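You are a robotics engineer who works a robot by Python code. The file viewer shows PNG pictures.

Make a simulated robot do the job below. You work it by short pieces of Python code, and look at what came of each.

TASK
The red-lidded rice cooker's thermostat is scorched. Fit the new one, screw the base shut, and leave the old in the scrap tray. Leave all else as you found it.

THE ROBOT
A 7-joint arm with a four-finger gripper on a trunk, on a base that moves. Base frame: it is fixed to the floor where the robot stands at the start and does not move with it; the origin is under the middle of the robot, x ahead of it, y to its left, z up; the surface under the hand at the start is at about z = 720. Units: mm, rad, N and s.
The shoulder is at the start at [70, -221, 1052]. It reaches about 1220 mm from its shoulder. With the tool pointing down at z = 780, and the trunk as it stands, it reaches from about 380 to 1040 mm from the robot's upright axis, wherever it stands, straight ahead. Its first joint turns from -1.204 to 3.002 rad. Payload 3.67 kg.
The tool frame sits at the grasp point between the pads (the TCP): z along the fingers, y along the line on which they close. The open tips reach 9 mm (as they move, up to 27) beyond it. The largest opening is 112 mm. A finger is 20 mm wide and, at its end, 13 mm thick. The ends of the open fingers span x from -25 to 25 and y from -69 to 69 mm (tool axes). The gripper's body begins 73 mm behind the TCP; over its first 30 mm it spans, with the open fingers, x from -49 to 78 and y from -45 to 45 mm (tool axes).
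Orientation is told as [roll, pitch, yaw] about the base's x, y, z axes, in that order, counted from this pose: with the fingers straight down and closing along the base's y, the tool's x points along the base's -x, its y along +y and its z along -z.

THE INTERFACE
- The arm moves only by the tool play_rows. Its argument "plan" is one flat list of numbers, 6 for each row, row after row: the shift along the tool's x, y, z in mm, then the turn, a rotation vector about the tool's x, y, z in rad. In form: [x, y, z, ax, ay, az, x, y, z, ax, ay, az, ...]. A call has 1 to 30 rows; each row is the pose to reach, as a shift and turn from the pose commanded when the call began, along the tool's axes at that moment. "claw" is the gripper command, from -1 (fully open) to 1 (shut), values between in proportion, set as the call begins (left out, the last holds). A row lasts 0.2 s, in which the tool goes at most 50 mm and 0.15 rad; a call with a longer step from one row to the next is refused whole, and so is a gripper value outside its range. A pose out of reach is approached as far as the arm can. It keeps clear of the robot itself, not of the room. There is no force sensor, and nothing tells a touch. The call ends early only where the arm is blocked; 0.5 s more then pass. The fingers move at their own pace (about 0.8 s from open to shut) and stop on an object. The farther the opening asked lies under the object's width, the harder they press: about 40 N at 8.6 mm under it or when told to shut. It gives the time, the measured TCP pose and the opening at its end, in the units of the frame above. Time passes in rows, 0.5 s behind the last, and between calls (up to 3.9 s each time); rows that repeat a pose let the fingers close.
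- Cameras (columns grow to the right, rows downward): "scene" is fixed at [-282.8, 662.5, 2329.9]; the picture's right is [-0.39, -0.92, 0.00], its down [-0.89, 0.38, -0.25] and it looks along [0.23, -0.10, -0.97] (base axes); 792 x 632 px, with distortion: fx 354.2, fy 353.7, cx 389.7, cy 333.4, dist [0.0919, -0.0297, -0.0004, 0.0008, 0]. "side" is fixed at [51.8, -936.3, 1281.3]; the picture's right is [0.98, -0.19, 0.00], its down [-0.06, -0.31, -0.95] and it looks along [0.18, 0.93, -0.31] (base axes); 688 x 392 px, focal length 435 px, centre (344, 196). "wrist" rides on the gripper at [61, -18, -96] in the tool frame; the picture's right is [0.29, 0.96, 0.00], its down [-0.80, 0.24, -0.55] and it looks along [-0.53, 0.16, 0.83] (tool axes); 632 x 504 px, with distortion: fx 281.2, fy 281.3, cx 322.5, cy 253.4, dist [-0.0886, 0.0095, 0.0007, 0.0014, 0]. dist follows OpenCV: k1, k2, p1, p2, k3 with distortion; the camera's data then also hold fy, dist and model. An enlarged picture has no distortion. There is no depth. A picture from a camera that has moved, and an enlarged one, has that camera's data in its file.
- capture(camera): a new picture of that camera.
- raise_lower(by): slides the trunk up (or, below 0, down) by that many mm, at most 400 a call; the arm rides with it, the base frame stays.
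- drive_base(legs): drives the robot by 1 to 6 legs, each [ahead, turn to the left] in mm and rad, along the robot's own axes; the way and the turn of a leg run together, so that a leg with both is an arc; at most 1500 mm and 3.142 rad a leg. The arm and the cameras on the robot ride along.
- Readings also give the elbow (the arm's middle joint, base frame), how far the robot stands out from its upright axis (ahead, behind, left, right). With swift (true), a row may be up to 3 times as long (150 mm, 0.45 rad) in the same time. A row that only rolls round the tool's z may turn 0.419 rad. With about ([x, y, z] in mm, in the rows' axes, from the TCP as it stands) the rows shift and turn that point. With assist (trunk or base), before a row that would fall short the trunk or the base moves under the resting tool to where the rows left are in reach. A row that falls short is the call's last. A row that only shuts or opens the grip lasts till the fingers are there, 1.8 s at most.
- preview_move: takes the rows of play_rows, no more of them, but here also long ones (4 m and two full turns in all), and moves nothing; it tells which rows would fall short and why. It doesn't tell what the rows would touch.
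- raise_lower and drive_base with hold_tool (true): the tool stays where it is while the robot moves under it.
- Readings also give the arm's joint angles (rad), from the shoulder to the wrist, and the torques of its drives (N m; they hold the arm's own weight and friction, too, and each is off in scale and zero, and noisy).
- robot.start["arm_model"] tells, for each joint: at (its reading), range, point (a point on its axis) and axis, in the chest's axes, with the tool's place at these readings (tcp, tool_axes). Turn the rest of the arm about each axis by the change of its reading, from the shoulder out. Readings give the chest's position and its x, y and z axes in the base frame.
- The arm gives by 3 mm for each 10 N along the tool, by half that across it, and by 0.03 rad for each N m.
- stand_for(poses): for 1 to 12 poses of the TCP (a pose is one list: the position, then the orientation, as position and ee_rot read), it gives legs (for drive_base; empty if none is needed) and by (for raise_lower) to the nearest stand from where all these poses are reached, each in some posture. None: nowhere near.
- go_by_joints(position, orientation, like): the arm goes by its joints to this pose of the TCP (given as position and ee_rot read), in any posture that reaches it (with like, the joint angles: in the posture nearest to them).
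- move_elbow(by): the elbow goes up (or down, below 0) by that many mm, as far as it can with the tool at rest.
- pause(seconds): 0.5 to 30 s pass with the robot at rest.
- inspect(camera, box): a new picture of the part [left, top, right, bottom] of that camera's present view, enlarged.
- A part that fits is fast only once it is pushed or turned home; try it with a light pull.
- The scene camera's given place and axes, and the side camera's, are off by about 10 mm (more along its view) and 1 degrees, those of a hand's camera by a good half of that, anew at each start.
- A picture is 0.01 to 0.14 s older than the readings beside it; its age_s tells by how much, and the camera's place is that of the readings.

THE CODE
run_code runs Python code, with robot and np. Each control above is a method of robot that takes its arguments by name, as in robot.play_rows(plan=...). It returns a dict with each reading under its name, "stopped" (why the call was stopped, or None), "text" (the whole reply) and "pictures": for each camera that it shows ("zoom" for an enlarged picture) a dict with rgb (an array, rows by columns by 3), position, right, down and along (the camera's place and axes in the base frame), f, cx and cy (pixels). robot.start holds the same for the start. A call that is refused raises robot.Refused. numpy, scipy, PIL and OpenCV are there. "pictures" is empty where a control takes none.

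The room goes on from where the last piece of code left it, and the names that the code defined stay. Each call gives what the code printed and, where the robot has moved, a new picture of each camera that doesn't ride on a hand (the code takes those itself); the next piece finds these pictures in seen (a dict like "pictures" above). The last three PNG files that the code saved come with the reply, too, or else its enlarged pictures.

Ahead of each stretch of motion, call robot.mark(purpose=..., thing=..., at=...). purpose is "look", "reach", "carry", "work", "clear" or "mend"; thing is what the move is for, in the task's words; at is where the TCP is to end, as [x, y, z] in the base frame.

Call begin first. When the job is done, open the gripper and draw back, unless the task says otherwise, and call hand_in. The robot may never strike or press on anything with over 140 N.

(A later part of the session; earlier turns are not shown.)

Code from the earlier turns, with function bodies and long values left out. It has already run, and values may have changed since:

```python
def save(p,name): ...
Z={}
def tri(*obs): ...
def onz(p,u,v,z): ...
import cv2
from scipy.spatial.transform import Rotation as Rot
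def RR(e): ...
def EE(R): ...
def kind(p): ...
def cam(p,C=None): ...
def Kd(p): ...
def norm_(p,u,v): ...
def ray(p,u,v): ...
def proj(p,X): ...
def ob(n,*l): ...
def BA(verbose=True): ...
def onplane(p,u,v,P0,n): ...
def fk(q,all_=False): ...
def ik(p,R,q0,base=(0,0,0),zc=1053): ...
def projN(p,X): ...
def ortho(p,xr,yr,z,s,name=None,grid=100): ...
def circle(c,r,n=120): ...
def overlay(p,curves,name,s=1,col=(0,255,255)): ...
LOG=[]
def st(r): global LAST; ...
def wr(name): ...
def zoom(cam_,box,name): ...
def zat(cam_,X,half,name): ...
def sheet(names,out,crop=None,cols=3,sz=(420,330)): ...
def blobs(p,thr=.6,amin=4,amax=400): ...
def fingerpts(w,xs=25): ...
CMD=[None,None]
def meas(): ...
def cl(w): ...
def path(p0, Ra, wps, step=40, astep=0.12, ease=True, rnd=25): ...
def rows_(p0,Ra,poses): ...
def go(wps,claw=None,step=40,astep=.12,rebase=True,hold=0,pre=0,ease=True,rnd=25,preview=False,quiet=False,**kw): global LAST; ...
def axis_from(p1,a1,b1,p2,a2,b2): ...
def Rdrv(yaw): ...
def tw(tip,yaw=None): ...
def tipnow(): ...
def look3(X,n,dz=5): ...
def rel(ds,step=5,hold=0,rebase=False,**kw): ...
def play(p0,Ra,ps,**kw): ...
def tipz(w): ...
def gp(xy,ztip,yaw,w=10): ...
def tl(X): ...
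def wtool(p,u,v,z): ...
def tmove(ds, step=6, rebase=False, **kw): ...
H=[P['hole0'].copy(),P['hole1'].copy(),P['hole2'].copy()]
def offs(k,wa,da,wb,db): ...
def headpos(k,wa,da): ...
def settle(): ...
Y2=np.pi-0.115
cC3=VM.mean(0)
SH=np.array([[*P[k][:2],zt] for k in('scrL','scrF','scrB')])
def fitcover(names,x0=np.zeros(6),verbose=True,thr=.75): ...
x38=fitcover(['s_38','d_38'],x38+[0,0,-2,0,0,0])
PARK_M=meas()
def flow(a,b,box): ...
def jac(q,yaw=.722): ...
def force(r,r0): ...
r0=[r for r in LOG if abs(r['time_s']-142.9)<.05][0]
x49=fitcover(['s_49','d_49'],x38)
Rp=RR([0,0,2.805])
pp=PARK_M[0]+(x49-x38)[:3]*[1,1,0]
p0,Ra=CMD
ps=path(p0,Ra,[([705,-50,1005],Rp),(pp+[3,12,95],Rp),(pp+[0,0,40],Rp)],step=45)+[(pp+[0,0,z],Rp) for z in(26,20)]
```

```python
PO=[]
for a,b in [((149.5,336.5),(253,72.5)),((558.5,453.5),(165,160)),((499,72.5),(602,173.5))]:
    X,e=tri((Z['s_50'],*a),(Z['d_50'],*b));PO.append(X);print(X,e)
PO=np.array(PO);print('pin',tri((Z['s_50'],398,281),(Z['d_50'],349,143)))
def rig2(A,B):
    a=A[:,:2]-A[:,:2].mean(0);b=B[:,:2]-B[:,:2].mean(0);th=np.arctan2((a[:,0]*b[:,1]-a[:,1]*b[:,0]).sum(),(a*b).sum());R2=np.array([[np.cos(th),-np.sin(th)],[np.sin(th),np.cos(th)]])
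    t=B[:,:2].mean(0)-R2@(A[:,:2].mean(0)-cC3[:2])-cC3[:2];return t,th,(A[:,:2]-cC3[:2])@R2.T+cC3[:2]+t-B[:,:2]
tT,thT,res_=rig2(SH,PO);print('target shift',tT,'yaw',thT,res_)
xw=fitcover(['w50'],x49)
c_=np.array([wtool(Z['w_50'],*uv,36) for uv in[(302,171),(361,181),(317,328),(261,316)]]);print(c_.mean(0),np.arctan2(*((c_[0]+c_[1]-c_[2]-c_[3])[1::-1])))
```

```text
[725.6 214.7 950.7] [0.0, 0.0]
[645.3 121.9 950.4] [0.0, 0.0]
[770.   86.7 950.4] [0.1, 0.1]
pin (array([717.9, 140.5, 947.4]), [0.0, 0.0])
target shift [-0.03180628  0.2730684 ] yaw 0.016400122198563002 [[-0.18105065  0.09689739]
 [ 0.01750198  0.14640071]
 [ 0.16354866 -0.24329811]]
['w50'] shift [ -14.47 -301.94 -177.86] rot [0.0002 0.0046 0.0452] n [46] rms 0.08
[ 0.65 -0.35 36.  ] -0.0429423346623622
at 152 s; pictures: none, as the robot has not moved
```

```python
tmove([[1.4,-.5,6],[1.4,-.5,19.6]],step=7)
tmove([],claw=1,hold=1)
wr('w51');fitcover(['w51'],x49)
robot.mark(purpose='carry',thing='base cover',at=list(meas()[0]+[0,0,200]))
r=robot.raise_lower(by=200);st(r);settle()
T1,R1=meas();g=np.r_[x49[:3]+T1-PARK_M[0]+[0,0,1],-.015,.008,x49[5]]
zat('side',cC3+g[:3],40,'d_52');zat('scene',cC3+g[:3],30,'s_52');wr('w52')
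x52=fitcover(['s_52','d_52'],g);fitcover(['w52'],g)
zat('scene',[705,-160,735],14,'s_52t')
```

```text
t 152.9 pos [678.2, -243.9, 806.3] rot [-0.001, 0.003, 2.799] grip 27.3 stopped None
  q [2.777, 0.66, -0.826, 2.236, -0.634, -0.209, -2.456] tau [17.57, -33.94, 2.73, -5.72, -0.13, 0.14, -0.02] chest [0.1, -0.6, 1131.6]
  meas-cmd [ 0.4  0.5 -0.5] [-0.0001 -0.0032 -0.006 ]
t 154.4 pos [677.8, -244.0, 806.8] rot [0.003, 0.002, 2.798] grip 13.1 stopped None
  q [2.773, 0.656, -0.826, 2.238, -0.634, -0.211, -2.454] tau [18.0, -34.97, 2.97, -5.86, 0.02, 0.33, 0.03] chest [0.2, -0.4, 1131.6]
  meas-cmd [-0.   0.4  0. ] [-0.0035 -0.0009 -0.007 ]
['w51'] shift [ -15.46 -304.19 -178.06] rot [-0.0022  0.0043  0.0393] n [48] rms 0.08
t 157.4 pos [677.9, -244.5, 1006.5] rot [0.005, 0.002, 2.798] grip 13.1 stopped None
  q [2.768, 0.653, -0.824, 2.236, -0.62, -0.209, -2.466] tau [19.39, -35.7, 2.98, -5.26, 0.05, 0.24, -0.04] chest [0.2, -1.7, 1331.3]
t 157.9 pos [677.6, -244.7, 1007.0] rot [0.005, 0.002, 2.798] grip 13.1 stopped None
  q [2.77, 0.653, -0.824, 2.236, -0.62, -0.211, -2.466] tau [19.09, -34.48, 3.28, -5.94, -0.03, 0.27, -0.03] chest [0.2, -1.6, 1331.4]
  meas-cmd [-2.000e-01 -3.000e-01  2.002e+02]
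['s_52', 'd_52'] shift [ -13.79 -303.13   22.63] rot [-0.0068 -0.0006  0.0382] n [48, 25] rms 0.31
['w52'] shift [ -14.34 -303.18   22.93] rot [-0.0101  0.0056  0.038 ] n [48] rms 0.12
at 158 s; pictures: scene, side, s_52.png, w52.png, s_52t.png
```

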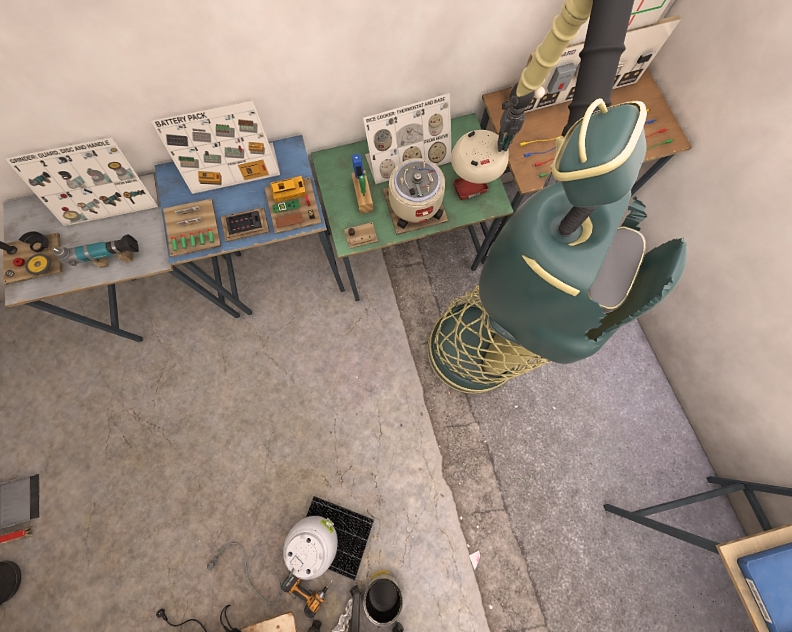

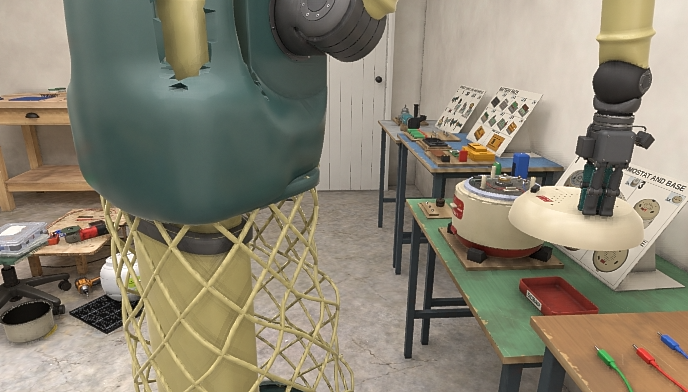

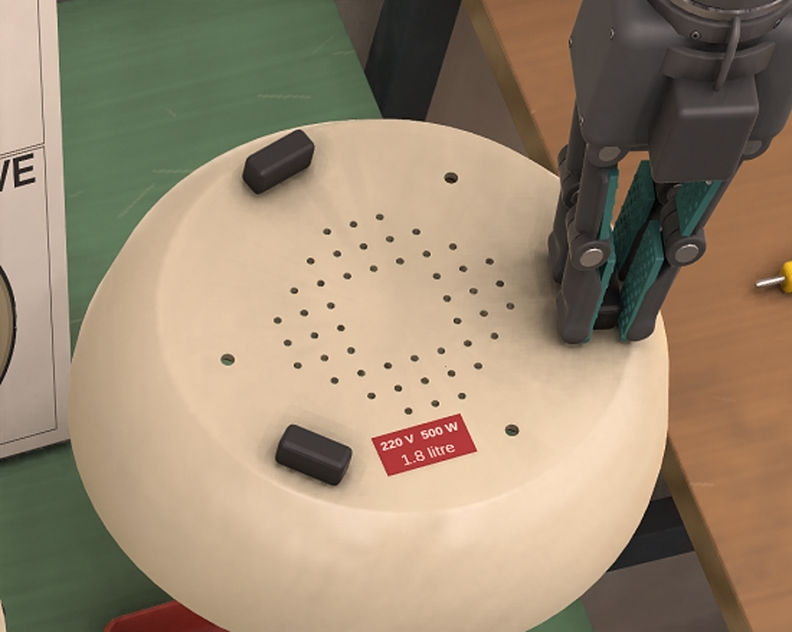

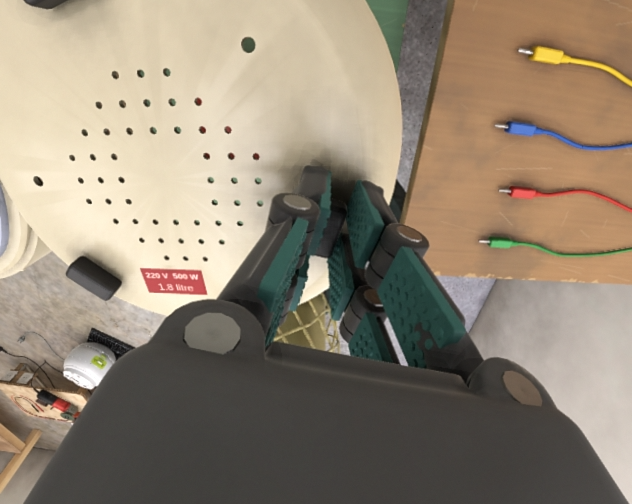

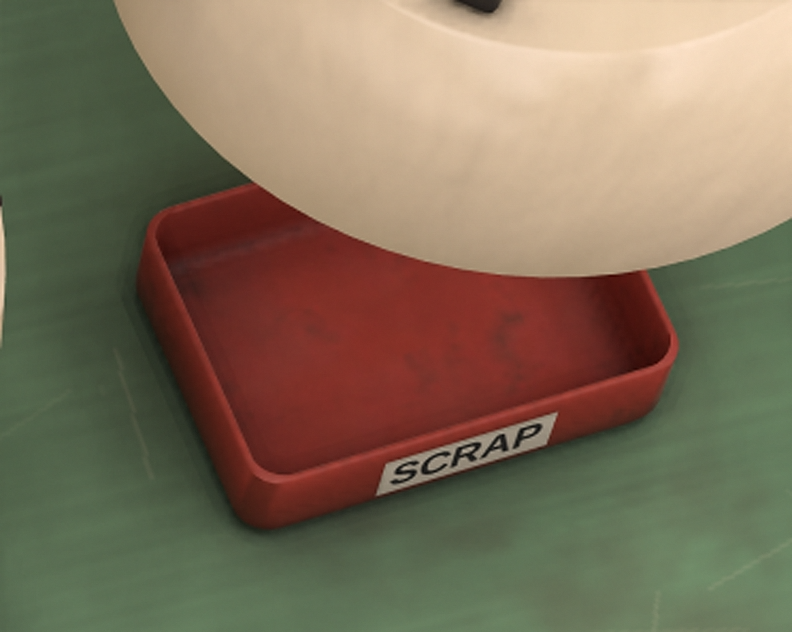

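```python
def covergoal(x,T,R,h,t=None,th=None):
    t=tT if t is None else t;th=thT if th is None else th
    Rc=Rot.from_rotvec(x[3:]).as_matrix();Rg=Rot.from_euler('z',th).as_matrix();D_=Rg@Rc.T
    return (cC3+np.r_[t,h]+D_@(T-(cC3+x[:3])),D_@R)
T1,R1=meas();CMD[:]=[T1,R1]
G=lambda h:covergoal(x52,T1,R1,h)
robot.mark(purpose='carry',thing='base cover',at=list(G(0)[0]))
ps=path(T1,R1,[(T1+[0,6,30],R1),(T1+[2,50,53],R1),G(76),G(35)],step=32,rnd=10)+[G(22),G(15),G(12)]
play(T1,R1,ps);settle()
g=np.r_[tT,12,0,0,thT]
zat('side',[718,140,930],45,'d_53');zat('scene',[718,140,955],24,'s_53');wr('w53');zat('side',[718,140,960],22,'d_53b')
x53=fitcover(['s_53','d_53b'],g);fitcover(['w53'],g)
save(Z['d_53'],'d_53.png')
```

```text
t 161.4 pos [690.5, 60.0, 997.0] rot [-0.007, 0.004, 2.778] grip 13.1 stopped None
  q [2.424, 0.316, -0.234, 2.166, -0.354, -0.211, -2.096] tau [35.43, -15.04, 2.24, -5.99, -0.09, 0.5, -0.02] chest [0.9, 0.3, 1332.8]
  meas-cmd [0.9 0.9 1.2]
t 161.9 pos [690.6, 59.8, 997.0] rot [-0.005, 0.002, 2.78] grip 13.1 stopped None
  q [2.424, 0.316, -0.234, 2.168, -0.354, -0.213, -2.096] tau [35.54, -14.97, 2.03, -5.98, -0.01, 0.38, -0.02] chest [1.1, 0.3, 1332.8]
  meas-cmd [1.  0.7 1.2]
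['s_53', 'd_53b'] shift [ 0.    1.53 14.41] rot [ 0.0033 -0.0002  0.0176] n [48, 24] rms 0.42
['w53'] shift [-1.39  1.91 14.43] rot [0.0014 0.0042 0.0179] n [48] rms 0.09
at 162 s; pictures: scene, side, w53.png, d_53b.png, d_53.png
```

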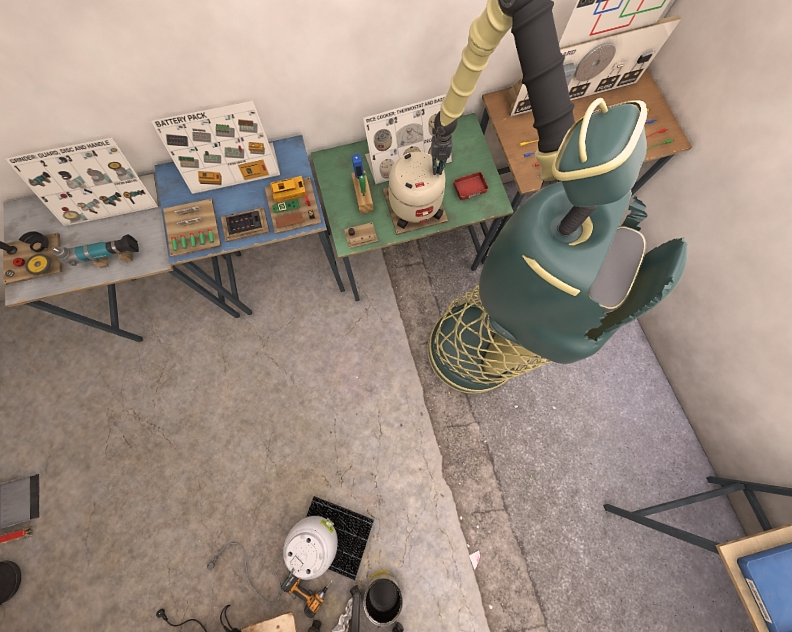

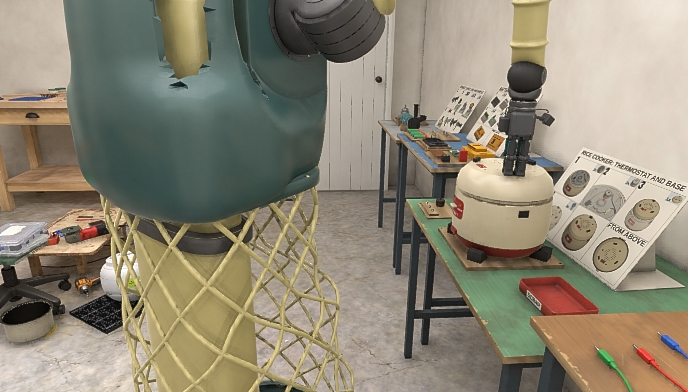

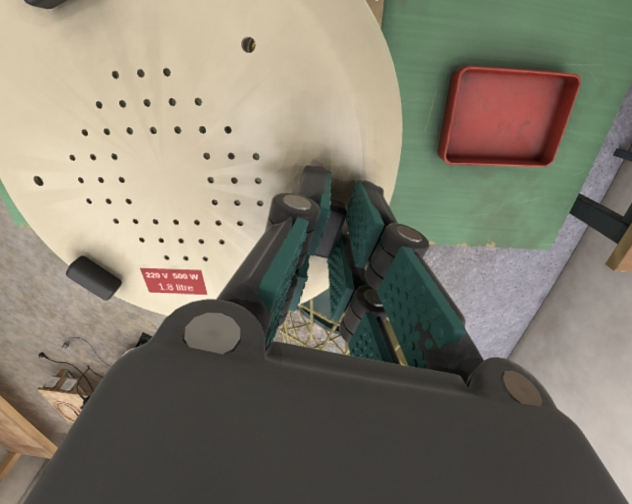

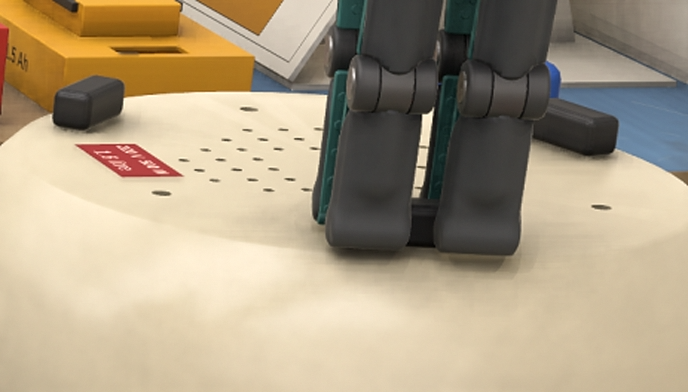

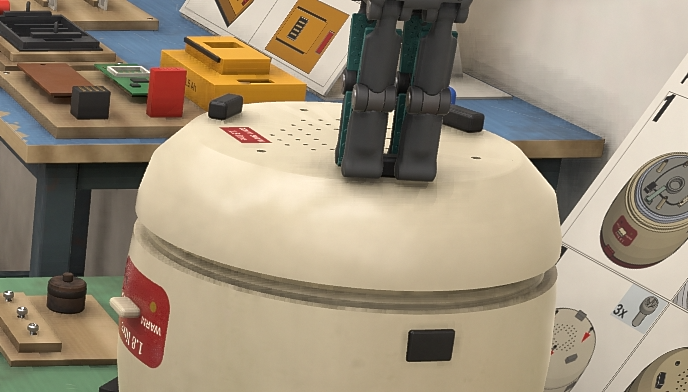

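```python
rel([[0,-1.2,-3],[0,-1.2,-8],[0,-1.2,-15.5]],step=2.5,hold=1);print(force(LAST,LOG[-2]))
zat('scene',[718,140,955],24,'s_54');wr('w54');zat('side',[718,140,960],22,'d_54b');zat('side',[718,140,930],45,'d_54')
x54=fitcover(['s_54','d_54b'],np.r_[tT,0,0,0,thT]);fitcover(['w54'],x54)
zat('wrist',[*PO[2][:2],953],12,'w_54B');zat('scene',[718,140,955],8,'s_54z')
```

```text
t 163.6 pos [689.1, 59.3, 982.6] rot [-0.007, 0.004, 2.778] grip 13.1 stopped None
  q [2.396, 0.321, -0.234, 2.164, -0.36, -0.183, -2.093] tau [33.71, -13.95, 1.17, -5.08, -0.02, -0.25, -0.06] chest [0.8, -0.2, 1331.8]
  meas-cmd [-0.5  1.4  2.3] [ 0.0037 -0.0067  0.0018]
[-1.1 -2.4 -1.4]
['s_54', 'd_54b'] shift [-0.45 -0.45  0.57] rot [ 0.0039 -0.0032  0.0151] n [48, 23] rms 0.34
['w54'] shift [-1.48 -0.72  0.15] rot [0.0019 0.0019 0.0173] n [48] rms 0.08
at 164 s; pictures: scene, side, d_54.png, w_54B.png, s_54z.png
```

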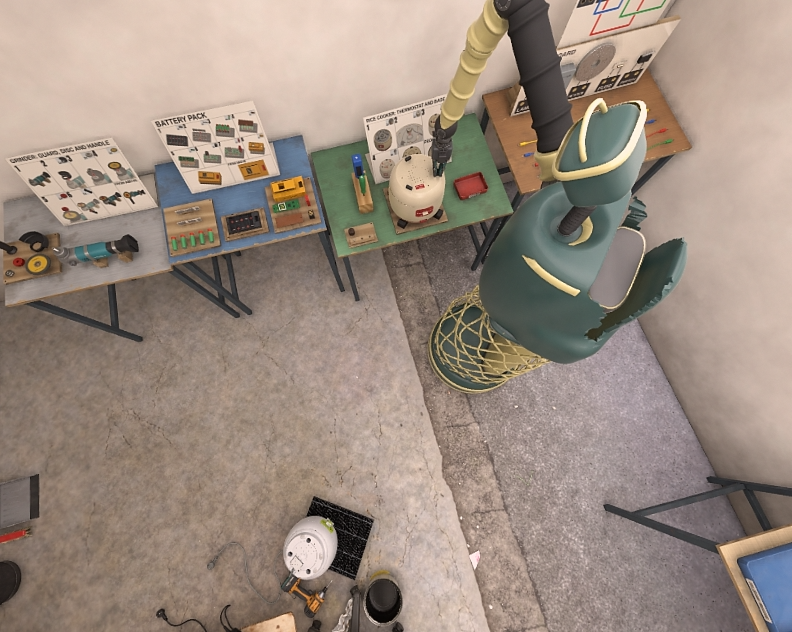

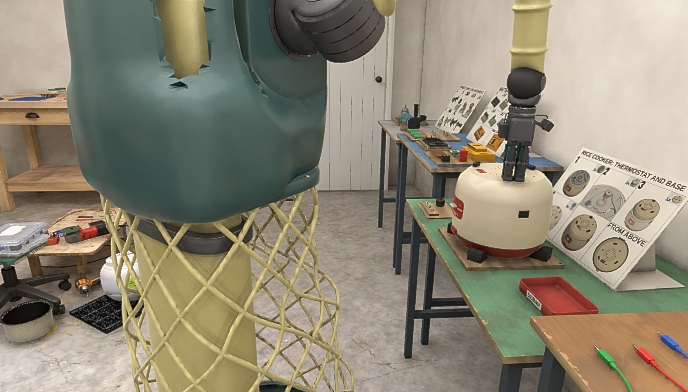

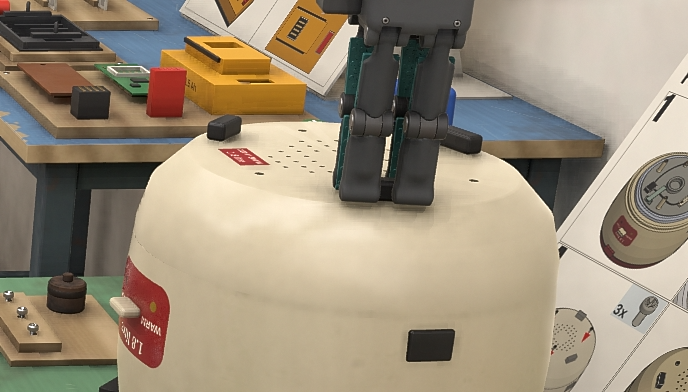

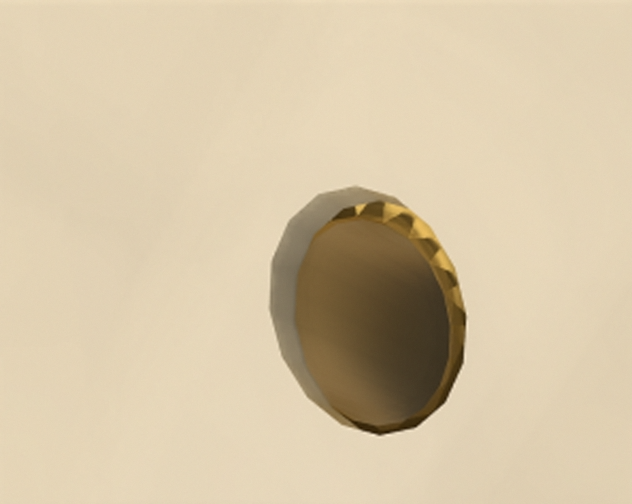

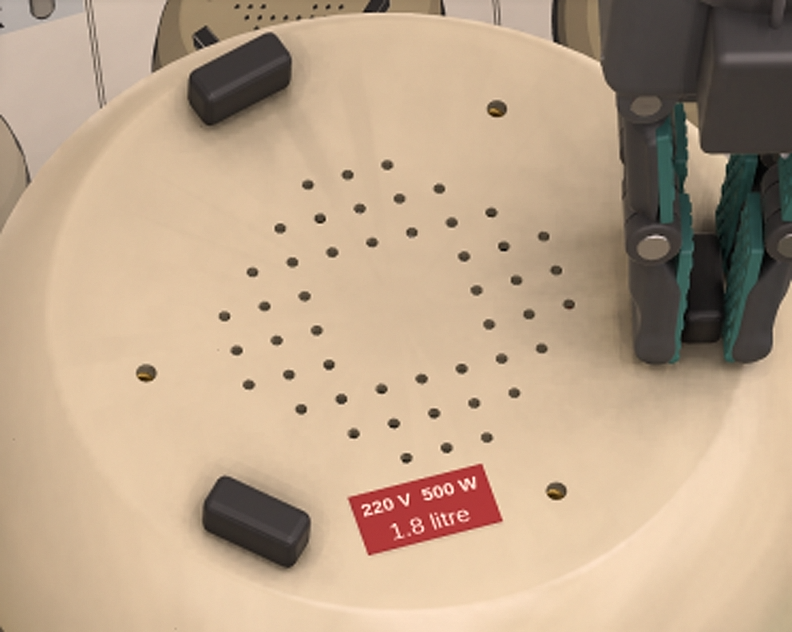

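```python
print('body',flow('d_53','d_54',(400,320,465,370)),flow('d_53','d_54',(115,270,175,360)))
robot.mark(purpose='work',thing='base cover',at=list(meas()[0]))
rel([[.6,.8,0],[.6,.8,-3]],step=1.5,hold=2);print(force(LAST,LOG[-3]))
zat('scene',[718,140,955],24,'s_55');wr('w55');zat('side',[718,140,960],22,'d_55b');zat('side',[718,140,930],45,'d_55')
x55=fitcover(['s_55','d_55b'],np.r_[tT,0,0,0,thT]);fitcover(['w55'],x55)
print('body',flow('d_53','d_55',(400,320,465,370)),flow('d_53','d_55',(115,270,175,360)))
zat('wrist',[*PO[2][:2],953],12,'w_55B');zat('wrist',[*PO[0][:2],953],12,'w_55L');zat('scene',[718,140,955],8,'s_55z')
```

```text
body [0.   0.01 1.  ] [0.   0.01 1.  ]
t 164.7 pos [689.1, 59.3, 982.5] rot [-0.007, 0.004, 2.779] grip 13.1 stopped None
  q [2.395, 0.323, -0.232, 2.161, -0.363, -0.185, -2.093] tau [29.02, -13.37, 1.51, -4.42, -0.01, 0.53, 0.01] chest [-0.4, 0.5, 1333.6]
  meas-cmd [-1.1  0.6  5.2] [ 0.0037 -0.0067  0.0028]
[  0.5   0.4 -14. ]
['s_55', 'd_55b'] shift [-0.69 -0.3   0.09] rot [ 0.0018 -0.001   0.0161] n [48, 23] rms 0.35
['w55'] shift [-1.5  -0.59 -0.33] rot [-0.0005  0.0041  0.0173] n [48] rms 0.08
body [0.02 0.02 1.  ] [0.   0.01 1.  ]
at 165 s; pictures: scene, side, w_55B.png, w_55L.png, s_55z.png
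```

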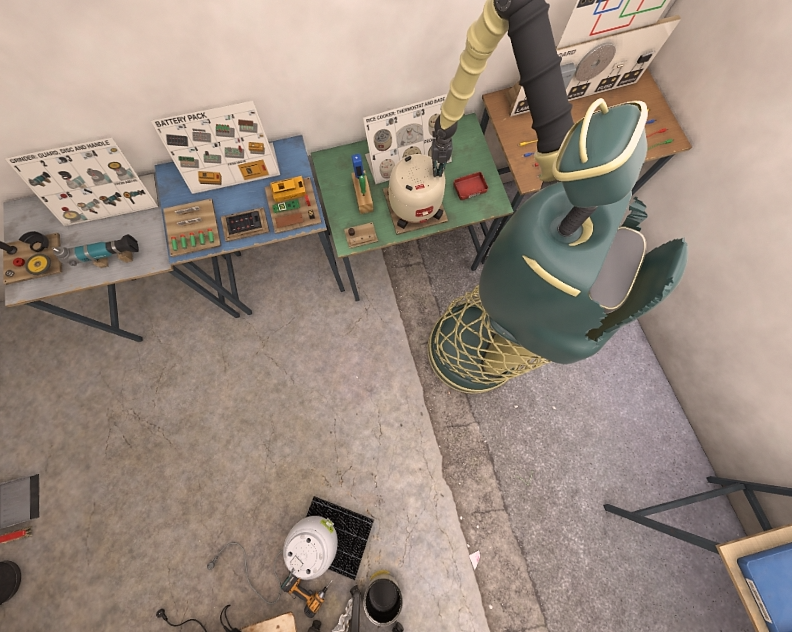

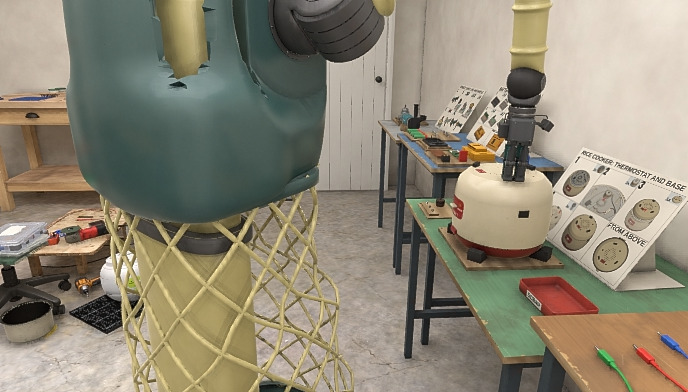

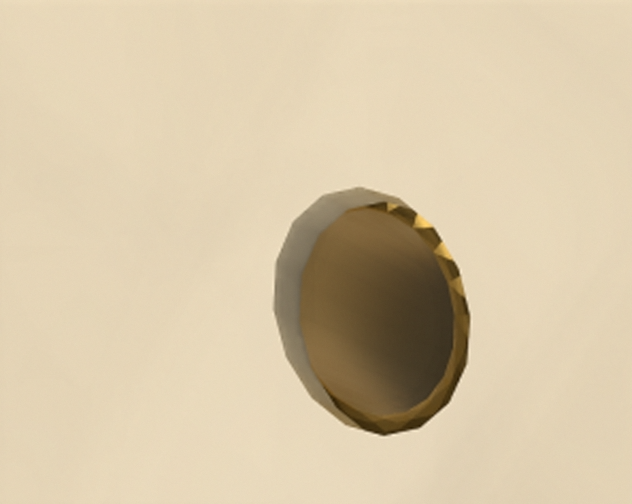

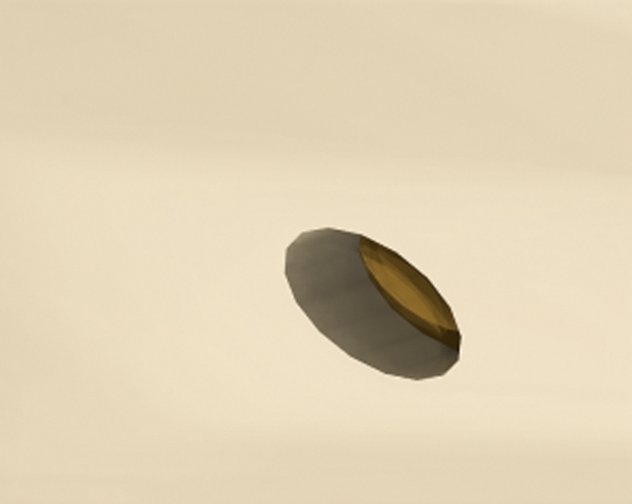

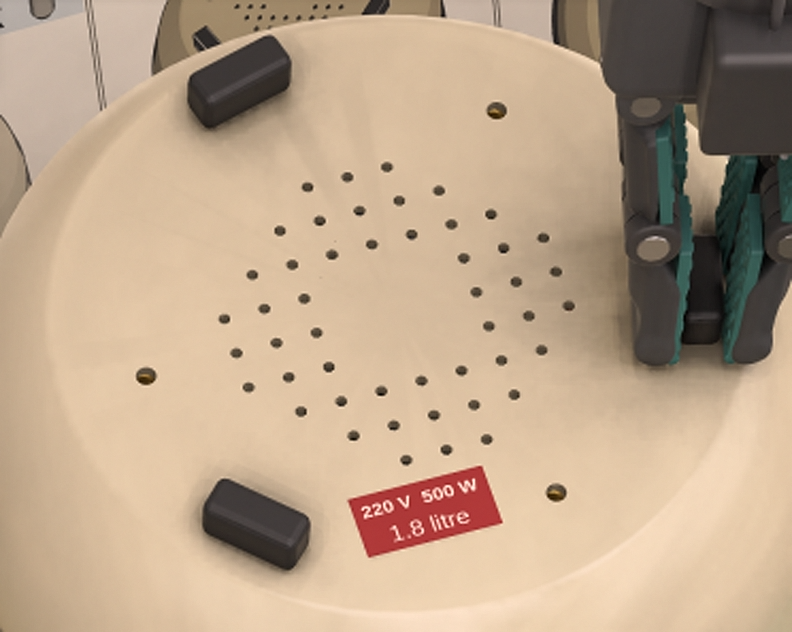

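```python
rel([[0,0,3.5],[.7,.7,3.8]],step=3,hold=2);print(force(LAST,LOG[-4]))
zat('scene',[718,140,955],24,'s_56');wr('w56');zat('side',[718,140,960],22,'d_56b');zat('side',[718,140,930],45,'d_56')
x56=fitcover(['s_56','d_56b'],np.r_[tT,0,0,0,thT]);fitcover(['w56'],x56)
print('body',flow('d_53','d_56',(400,320,465,370)),flow('d_53','d_56',(115,270,175,360)))
zat('wrist',[*PO[2][:2],953],12,'w_56B');zat('wrist',[*PO[0][:2],953],12,'w_56L');zat('scene',[718,140,955],8,'s_56z')
```

```text
t 165.6 pos [690.7, 58.9, 983.4] rot [-0.009, 0.004, 2.779] grip 13.1 stopped None
  q [2.395, 0.323, -0.232, 2.162, -0.363, -0.185, -2.091] tau [33.9, -15.97, 1.61, -5.53, 0.06, 0.42, 0.09] chest [-0.2, 0.6, 1333.4]
  meas-cmd [-0.2 -0.5  2.3] [ 0.0055 -0.0074  0.0028]
[ 0.   0.1 -2.9]
['s_56', 'd_56b'] shift [-0.18  0.43  0.1 ] rot [ 0.0013 -0.001   0.0161] n [48, 24] rms 0.29
['w56'] shift [-1.53  0.31 -0.53] rot [0.0006 0.0042 0.0172] n [48] rms 0.07
body [0. 0. 1.] [0. 0. 1.]
at 166 s; pictures: scene, side, w_56B.png, w_56L.png, s_56z.png
```

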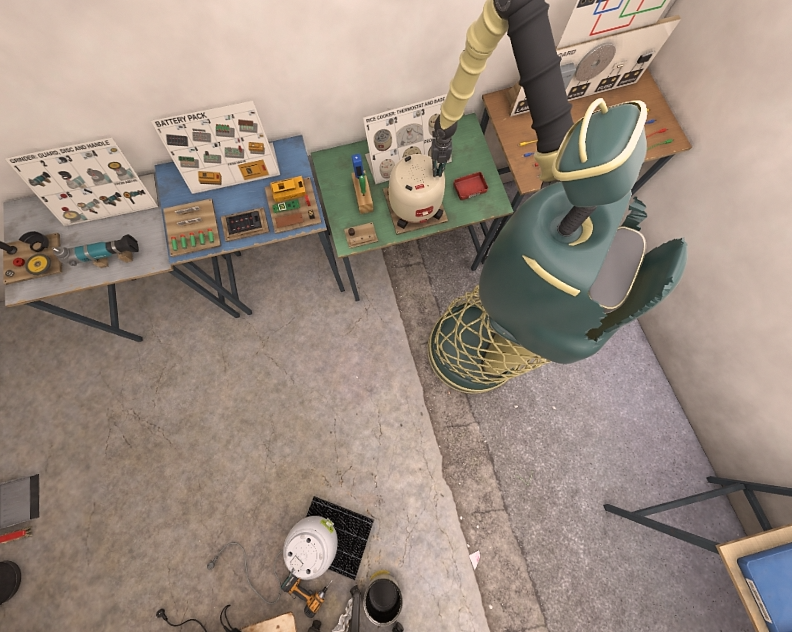

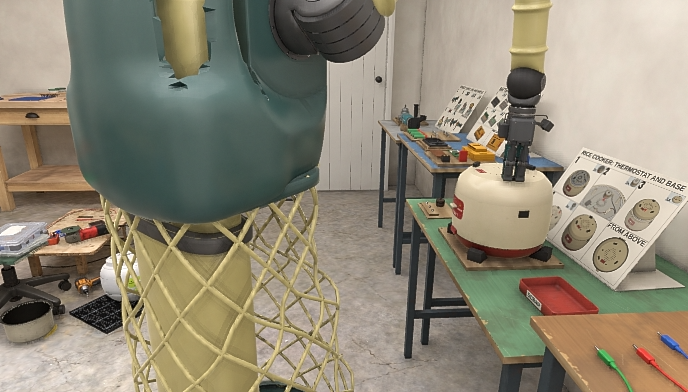

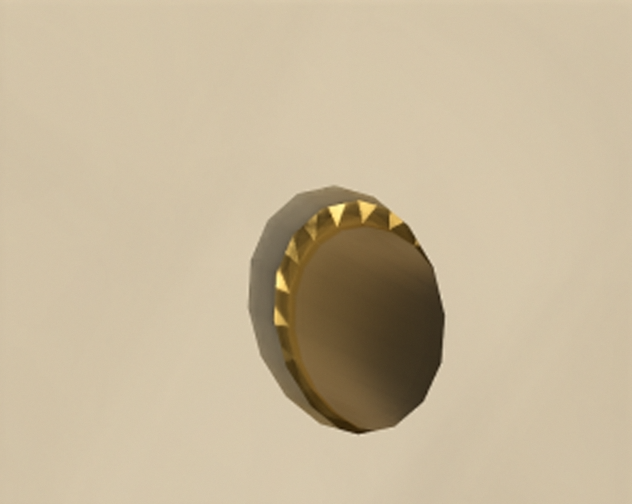

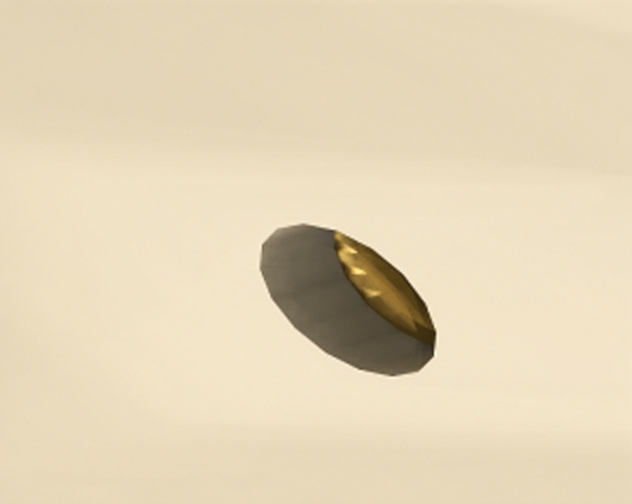

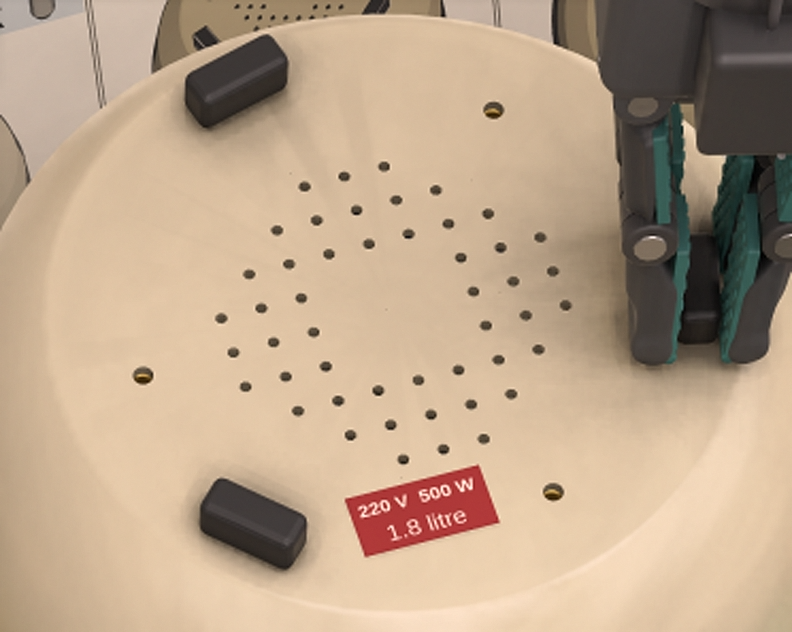

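```python
robot.mark(purpose='clear',thing='base cover',at=list(meas()[0]+[0,0,30]))
p0,Ra=CMD
ps=[(p0+[0,0,1],Ra)]*2+[(p0+[0,0,z],Ra) for z in(8,22)]
ps+=path(p0+[0,0,22],Ra,[(p0+[-5,20,36],Ra),gp([635,330],990,Y2),gp([631,415],860,Y2),gp(H[2],780,Y2)],step=45,rnd=20)+[gp(H[2],z,Y2) for z in(763,755,752)]
robot.mark(purpose='reach',thing='screw in the rack',at=list(gp(H[2],737.5,Y2)[0]))
play(p0,Ra,ps,claw=cl(21));settle()
zat('scene',[718,140,955],24,'s_57c');zat('side',[718,140,960],22,'d_57c');x57=fitcover(['s_57c','d_57c'],x56)
zat('scene',[718,140,955],8,'s_57z');zat('side',H[2]+[0,0,8],8,'d_57');zat('wrist',H[2]+[0,0,10],50,'w_57')
```

```text
t 170.1 pos [616.1, 423.3, 781.2] rot [-0.006, 0.0, 3.031] grip 20.9 stopped None
  q [1.869, -0.134, 0.115, 1.569, -0.236, -0.3, -1.923] tau [47.56, -0.17, 2.49, -7.86, -0.03, 0.16, 0.0] chest [-0.1, 0.8, 1333.9]
  meas-cmd [-0.7 -0.6  3.5]
t 170.6 pos [615.9, 423.4, 781.3] rot [-0.006, 0.0, 3.031] grip 20.9 stopped None
  q [1.869, -0.134, 0.115, 1.571, -0.236, -0.3, -1.923] tau [47.85, 0.65, 2.05, -7.21, -0.02, 0.23, -0.04] chest [-0.2, 0.9, 1333.9]
  meas-cmd [-0.9 -0.5  3.6]
['s_57c', 'd_57c'] shift [-0.05  0.36  0.01] rot [0.0028 0.0004 0.0159] n [48, 43] rms 0.26
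at 171 s; pictures: scene, side, s_57z.png, d_57.png, w_57.png
```

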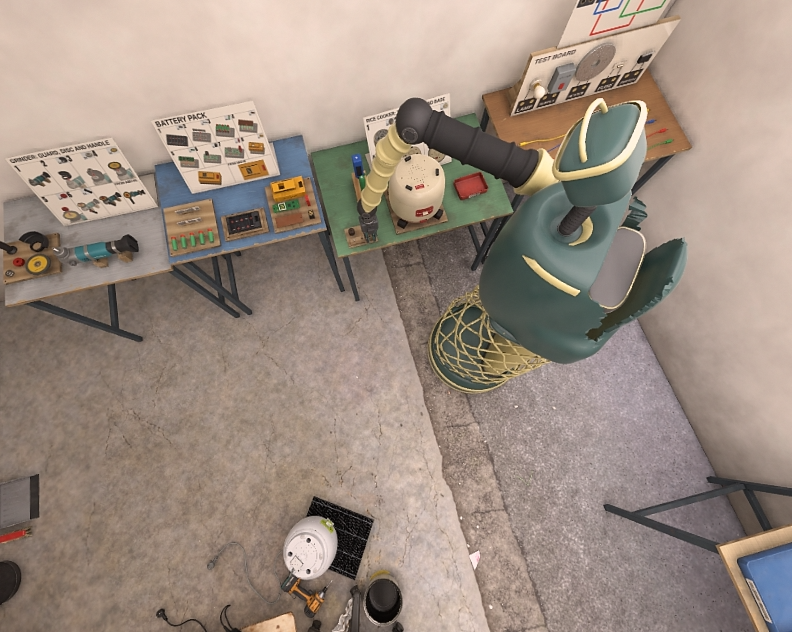

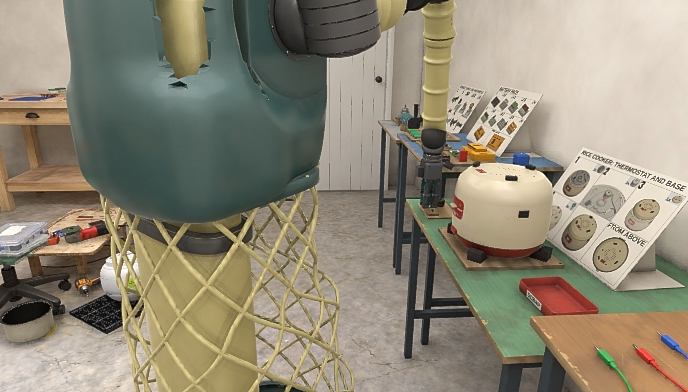

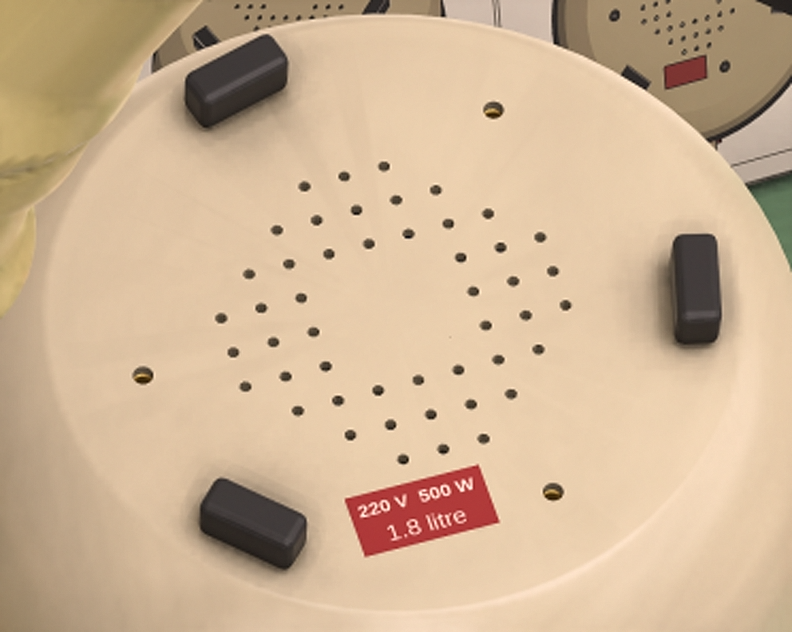

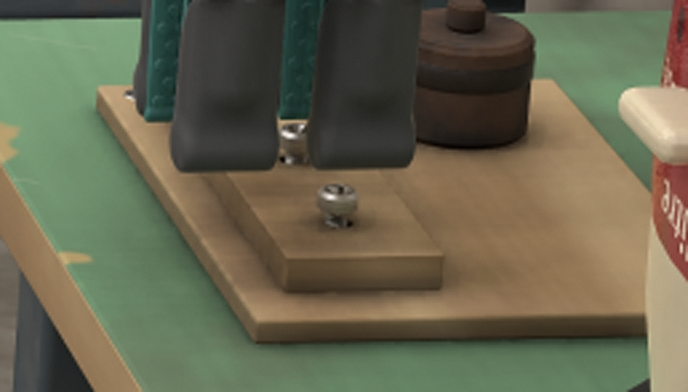

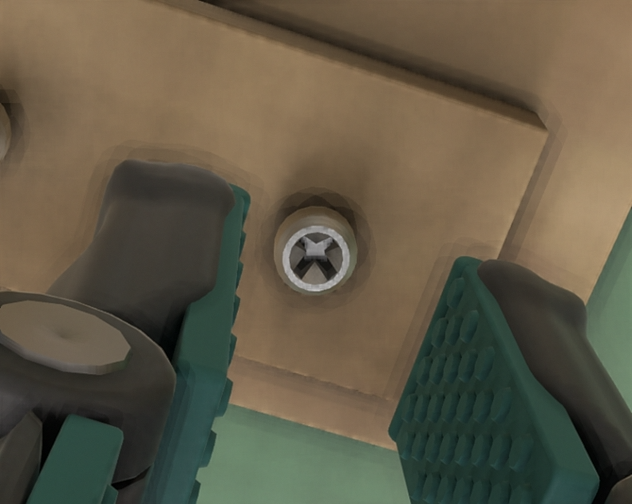

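```python
s=headpos('57',(316,258),(337.5,190))
dx,dy=s[0]-15,s[1]-.3
tmove([[dx,dy,4],[dx,dy,s[2]-20.8]],step=6)
tmove([],claw=cl(4),hold=1)
zat('side',H[2]+[0,0,8],8,'d_58');zat('wrist',H[2]+[0,0,8],30,'w_58')
```

```text
head [630.8 421.9 743.4] [15.   0.1 37.9] [15.9  0.1 37.9] [0.0, 0.0]
t 171.7 pos [616.0, 424.9, 763.4] rot [-0.007, 0.0, 3.031] grip 20.9 stopped None
  q [1.836, -0.136, 0.112, 1.543, -0.241, -0.295, -1.92] tau [48.18, 0.86, 1.89, -7.1, -0.09, 0.3, -0.04] chest [-0.3, 0.9, 1333.9]
  meas-cmd [-1.7  0.9  2.8] [ 0.007  -0.0008  0.0044]
t 172.9 pos [616.3, 424.8, 763.2] rot [-0.007, 0.002, 3.031] grip 8.8 stopped None
  q [1.836, -0.136, 0.112, 1.543, -0.241, -0.293, -1.92] tau [44.89, 0.72, 0.73, -5.98, -0.13, -0.23, 0.05] chest [-0.4, 0.9, 1333.9]
  meas-cmd [-1.4  0.8  2.6] [ 0.0067 -0.0028  0.0044]
at 173 s; pictures: scene, side, d_58.png, w_58.png
```

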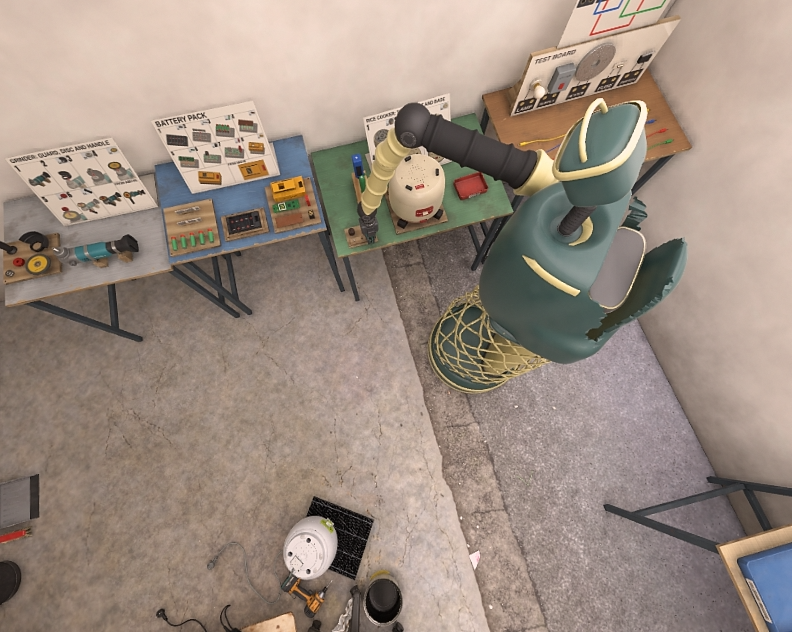

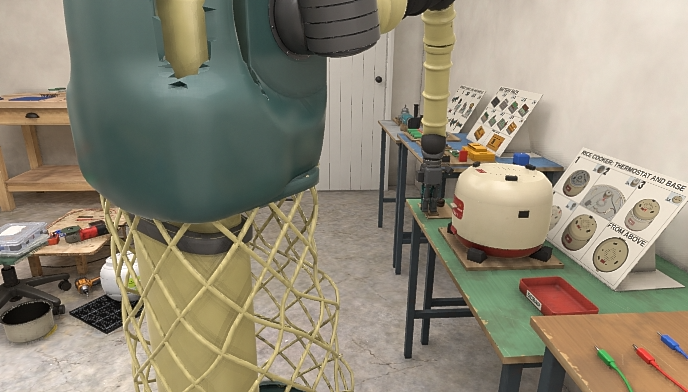

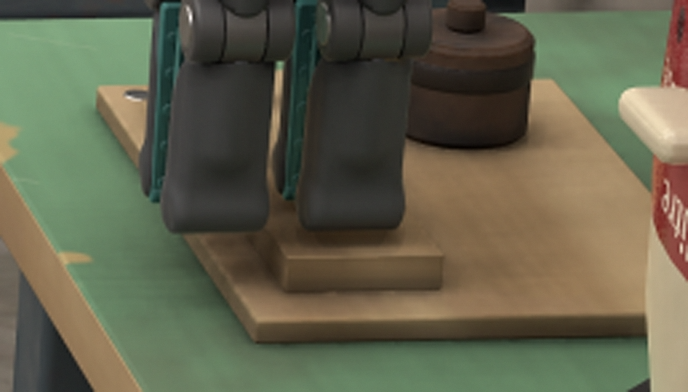

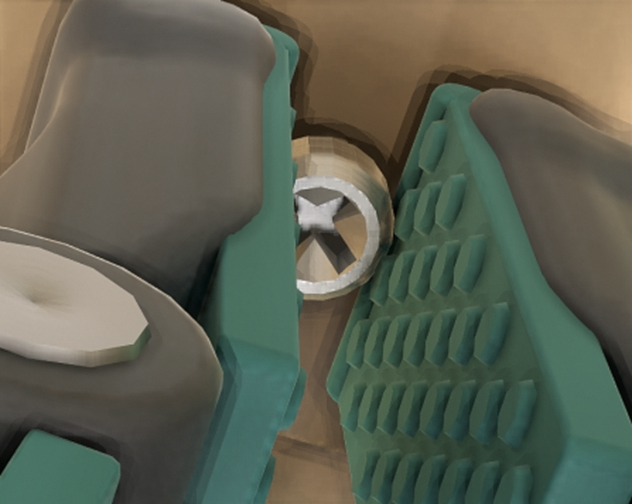

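```python
Rc=Rot.from_rotvec([0,0,x57[5]]).as_matrix();HC=(SH-cC3)@Rc.T+cC3+x57[:3];print(HC)
def carry_to(tg,yaw,via):
    p0,Ra=CMD;b=meas()[0]-p0;Rb=Ra@meas()[1].T
    f=lambda pr:(pr[0]-b,Rb@pr[1])
    ps=[(p0+[0,0,z],Ra) for z in(4,12,28)]
    ps+=path(p0+[0,0,28],Ra,[f(v) for v in via]+[f(gp(tg,tg[2]+36,yaw))],step=45,rnd=18)
    ps+=[f(gp(tg,tg[2]+z,yaw)) for z in(25,18,15)]
    play(p0,Ra,ps);settle()
robot.mark(purpose='carry',thing='screw to the front hole',at=list(gp(HC[1],955.5,Y2)[0]))
carry_to(HC[1]+[-1,0,0],Y2,[gp([631,415],860,Y2),gp([635,335],996,Y2),gp(HC[1]+[0,20,0],998,Y2)])
zat('side',HC[1]+[0,0,8],8,'d_59');zat('wrist',HC[1]+[0,0,12],30,'w_59')
```

```text
[[725.44245759 214.88323072 953.64865233]
 [645.29300972 122.17421006 953.64865233]
 [770.12061708  86.51989089 953.64865233]]
t 176.9 pos [629.5, 122.9, 992.0] rot [0.0, -0.001, 3.029] grip 8.8 stopped None
  q [2.396, 0.201, -0.115, 2.225, -0.424, -0.168, -2.112] tau [35.36, -9.68, 1.89, -5.19, 0.02, 0.28, 0.02] chest [0.4, -0.1, 1332.0]
  meas-cmd [-1.3 -0.2  0.3]
t 177.4 pos [629.6, 123.0, 992.1] rot [-0.002, -0.001, 3.029] grip 8.8 stopped None
  q [2.398, 0.201, -0.115, 2.225, -0.424, -0.168, -2.112] tau [34.94, -9.47, 1.94, -4.74, -0.01, 0.24, 0.01] chest [0.4, -0.3, 1332.0]
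  meas-cmd [-1.2 -0.1  0.4]
at 177 s; pictures: scene, side, d_59.png, w_59.png
```

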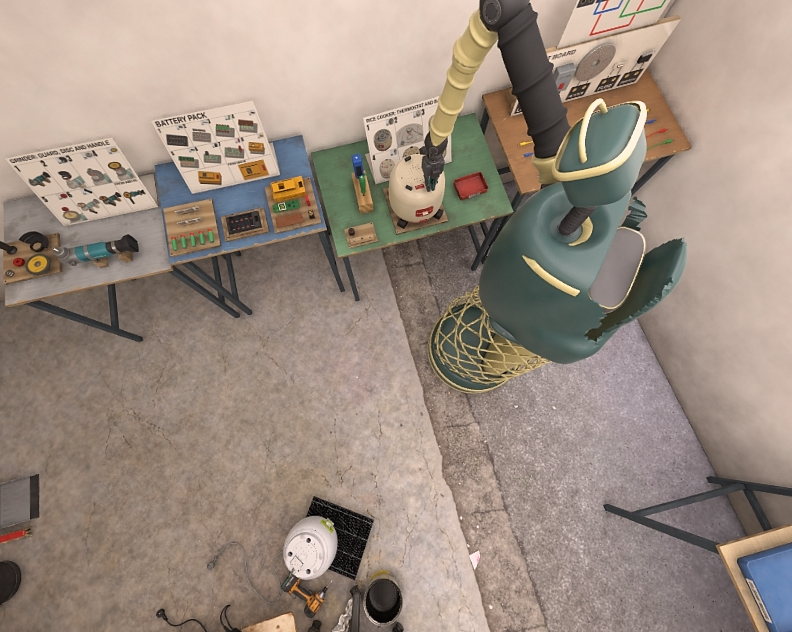

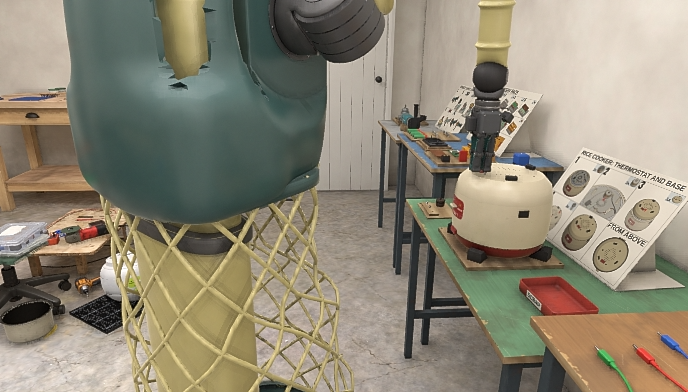

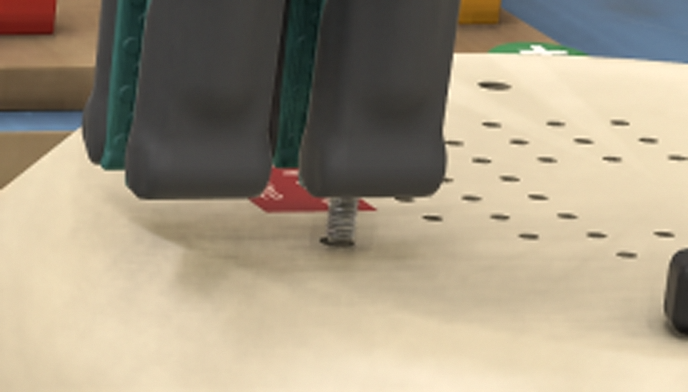

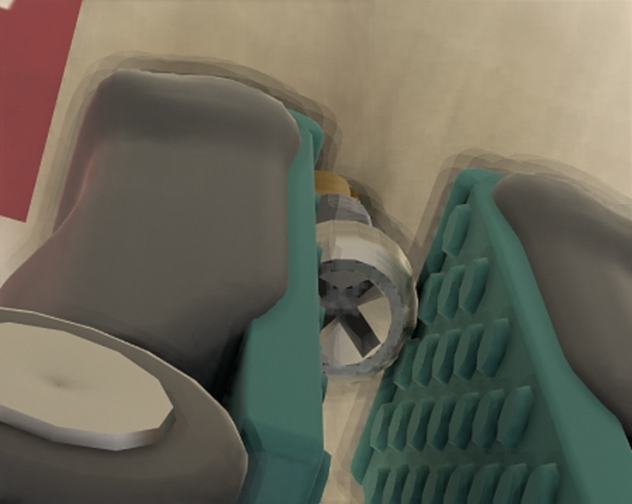

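```python
o=offs('59',(334,232),(341,236.5),(318,220),(337.5,242))
zat('wrist',HC[1]+[0,0,3],12,'w_59z')
overlay(Z['w_59z'],[circle(HC[1],2.95,60)],'a.png',1,(255,0,0));print(tl(HC[1]))
```

```text
tip [644.1 119.7 955.4] [14.8  1.7 36.7] [14.2  1.5 36.7] [0.7, 0.7] 
hole [644.2 120.7 954.1] [14.8  0.7 38. ] [14.2  0.4 38. ] [0.6, 0.6] 
need [ 0.  -1.   1.3] [ 0.  -1.1  1.3]
[15.7 -0.9 38.4]
at 177 s; pictures: w_59z.png, a.png
```

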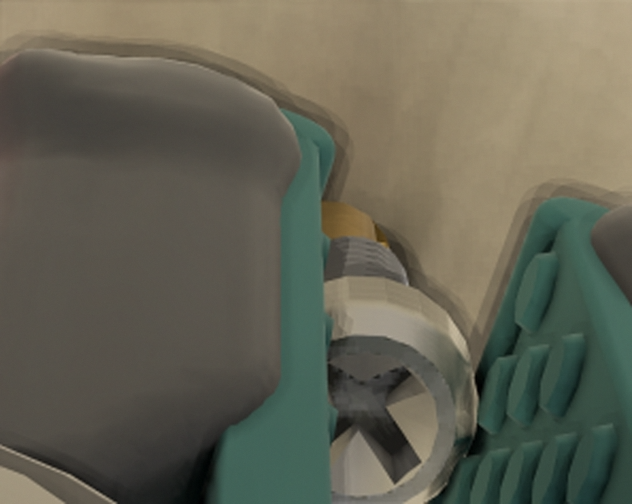

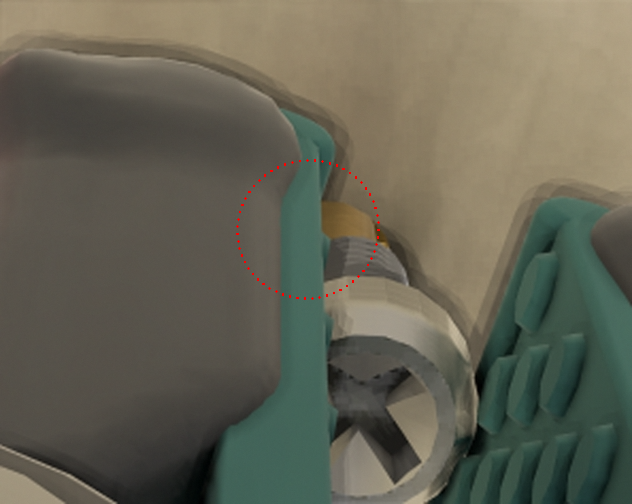

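```python
r0=LAST
robot.mark(purpose='carry',thing='screw into the front hole',at=list(meas()[0]+[0,1.1,-8.3]))
tmove([[-.1,-1.2,0],[-.1,-1.2,1.5],[-.1,-1.2,4.5]],step=1.5,ease=False,hold=1);print(force(LAST,r0))
zat('side',HC[1]+[0,0,8],8,'d_60');zat('wrist',HC[1]+[0,0,12],30,'w_60')
```

```text
t 178.5 pos [630.6, 123.4, 988.8] rot [0.0, -0.001, 3.029] grip 8.8 stopped None
  q [2.389, 0.201, -0.115, 2.222, -0.426, -0.164, -2.11] tau [35.3, -8.97, 2.1, -5.15, -0.03, 0.24, 0.06] chest [0.4, -0.5, 1332.0]
  meas-cmd [-0.3 -0.9  1.6] [ 0.0068 -0.0018  0.0068]
[ 0.3 -0.   0.7]
at 179 s; pictures: scene, side, d_60.png, w_60.png
```

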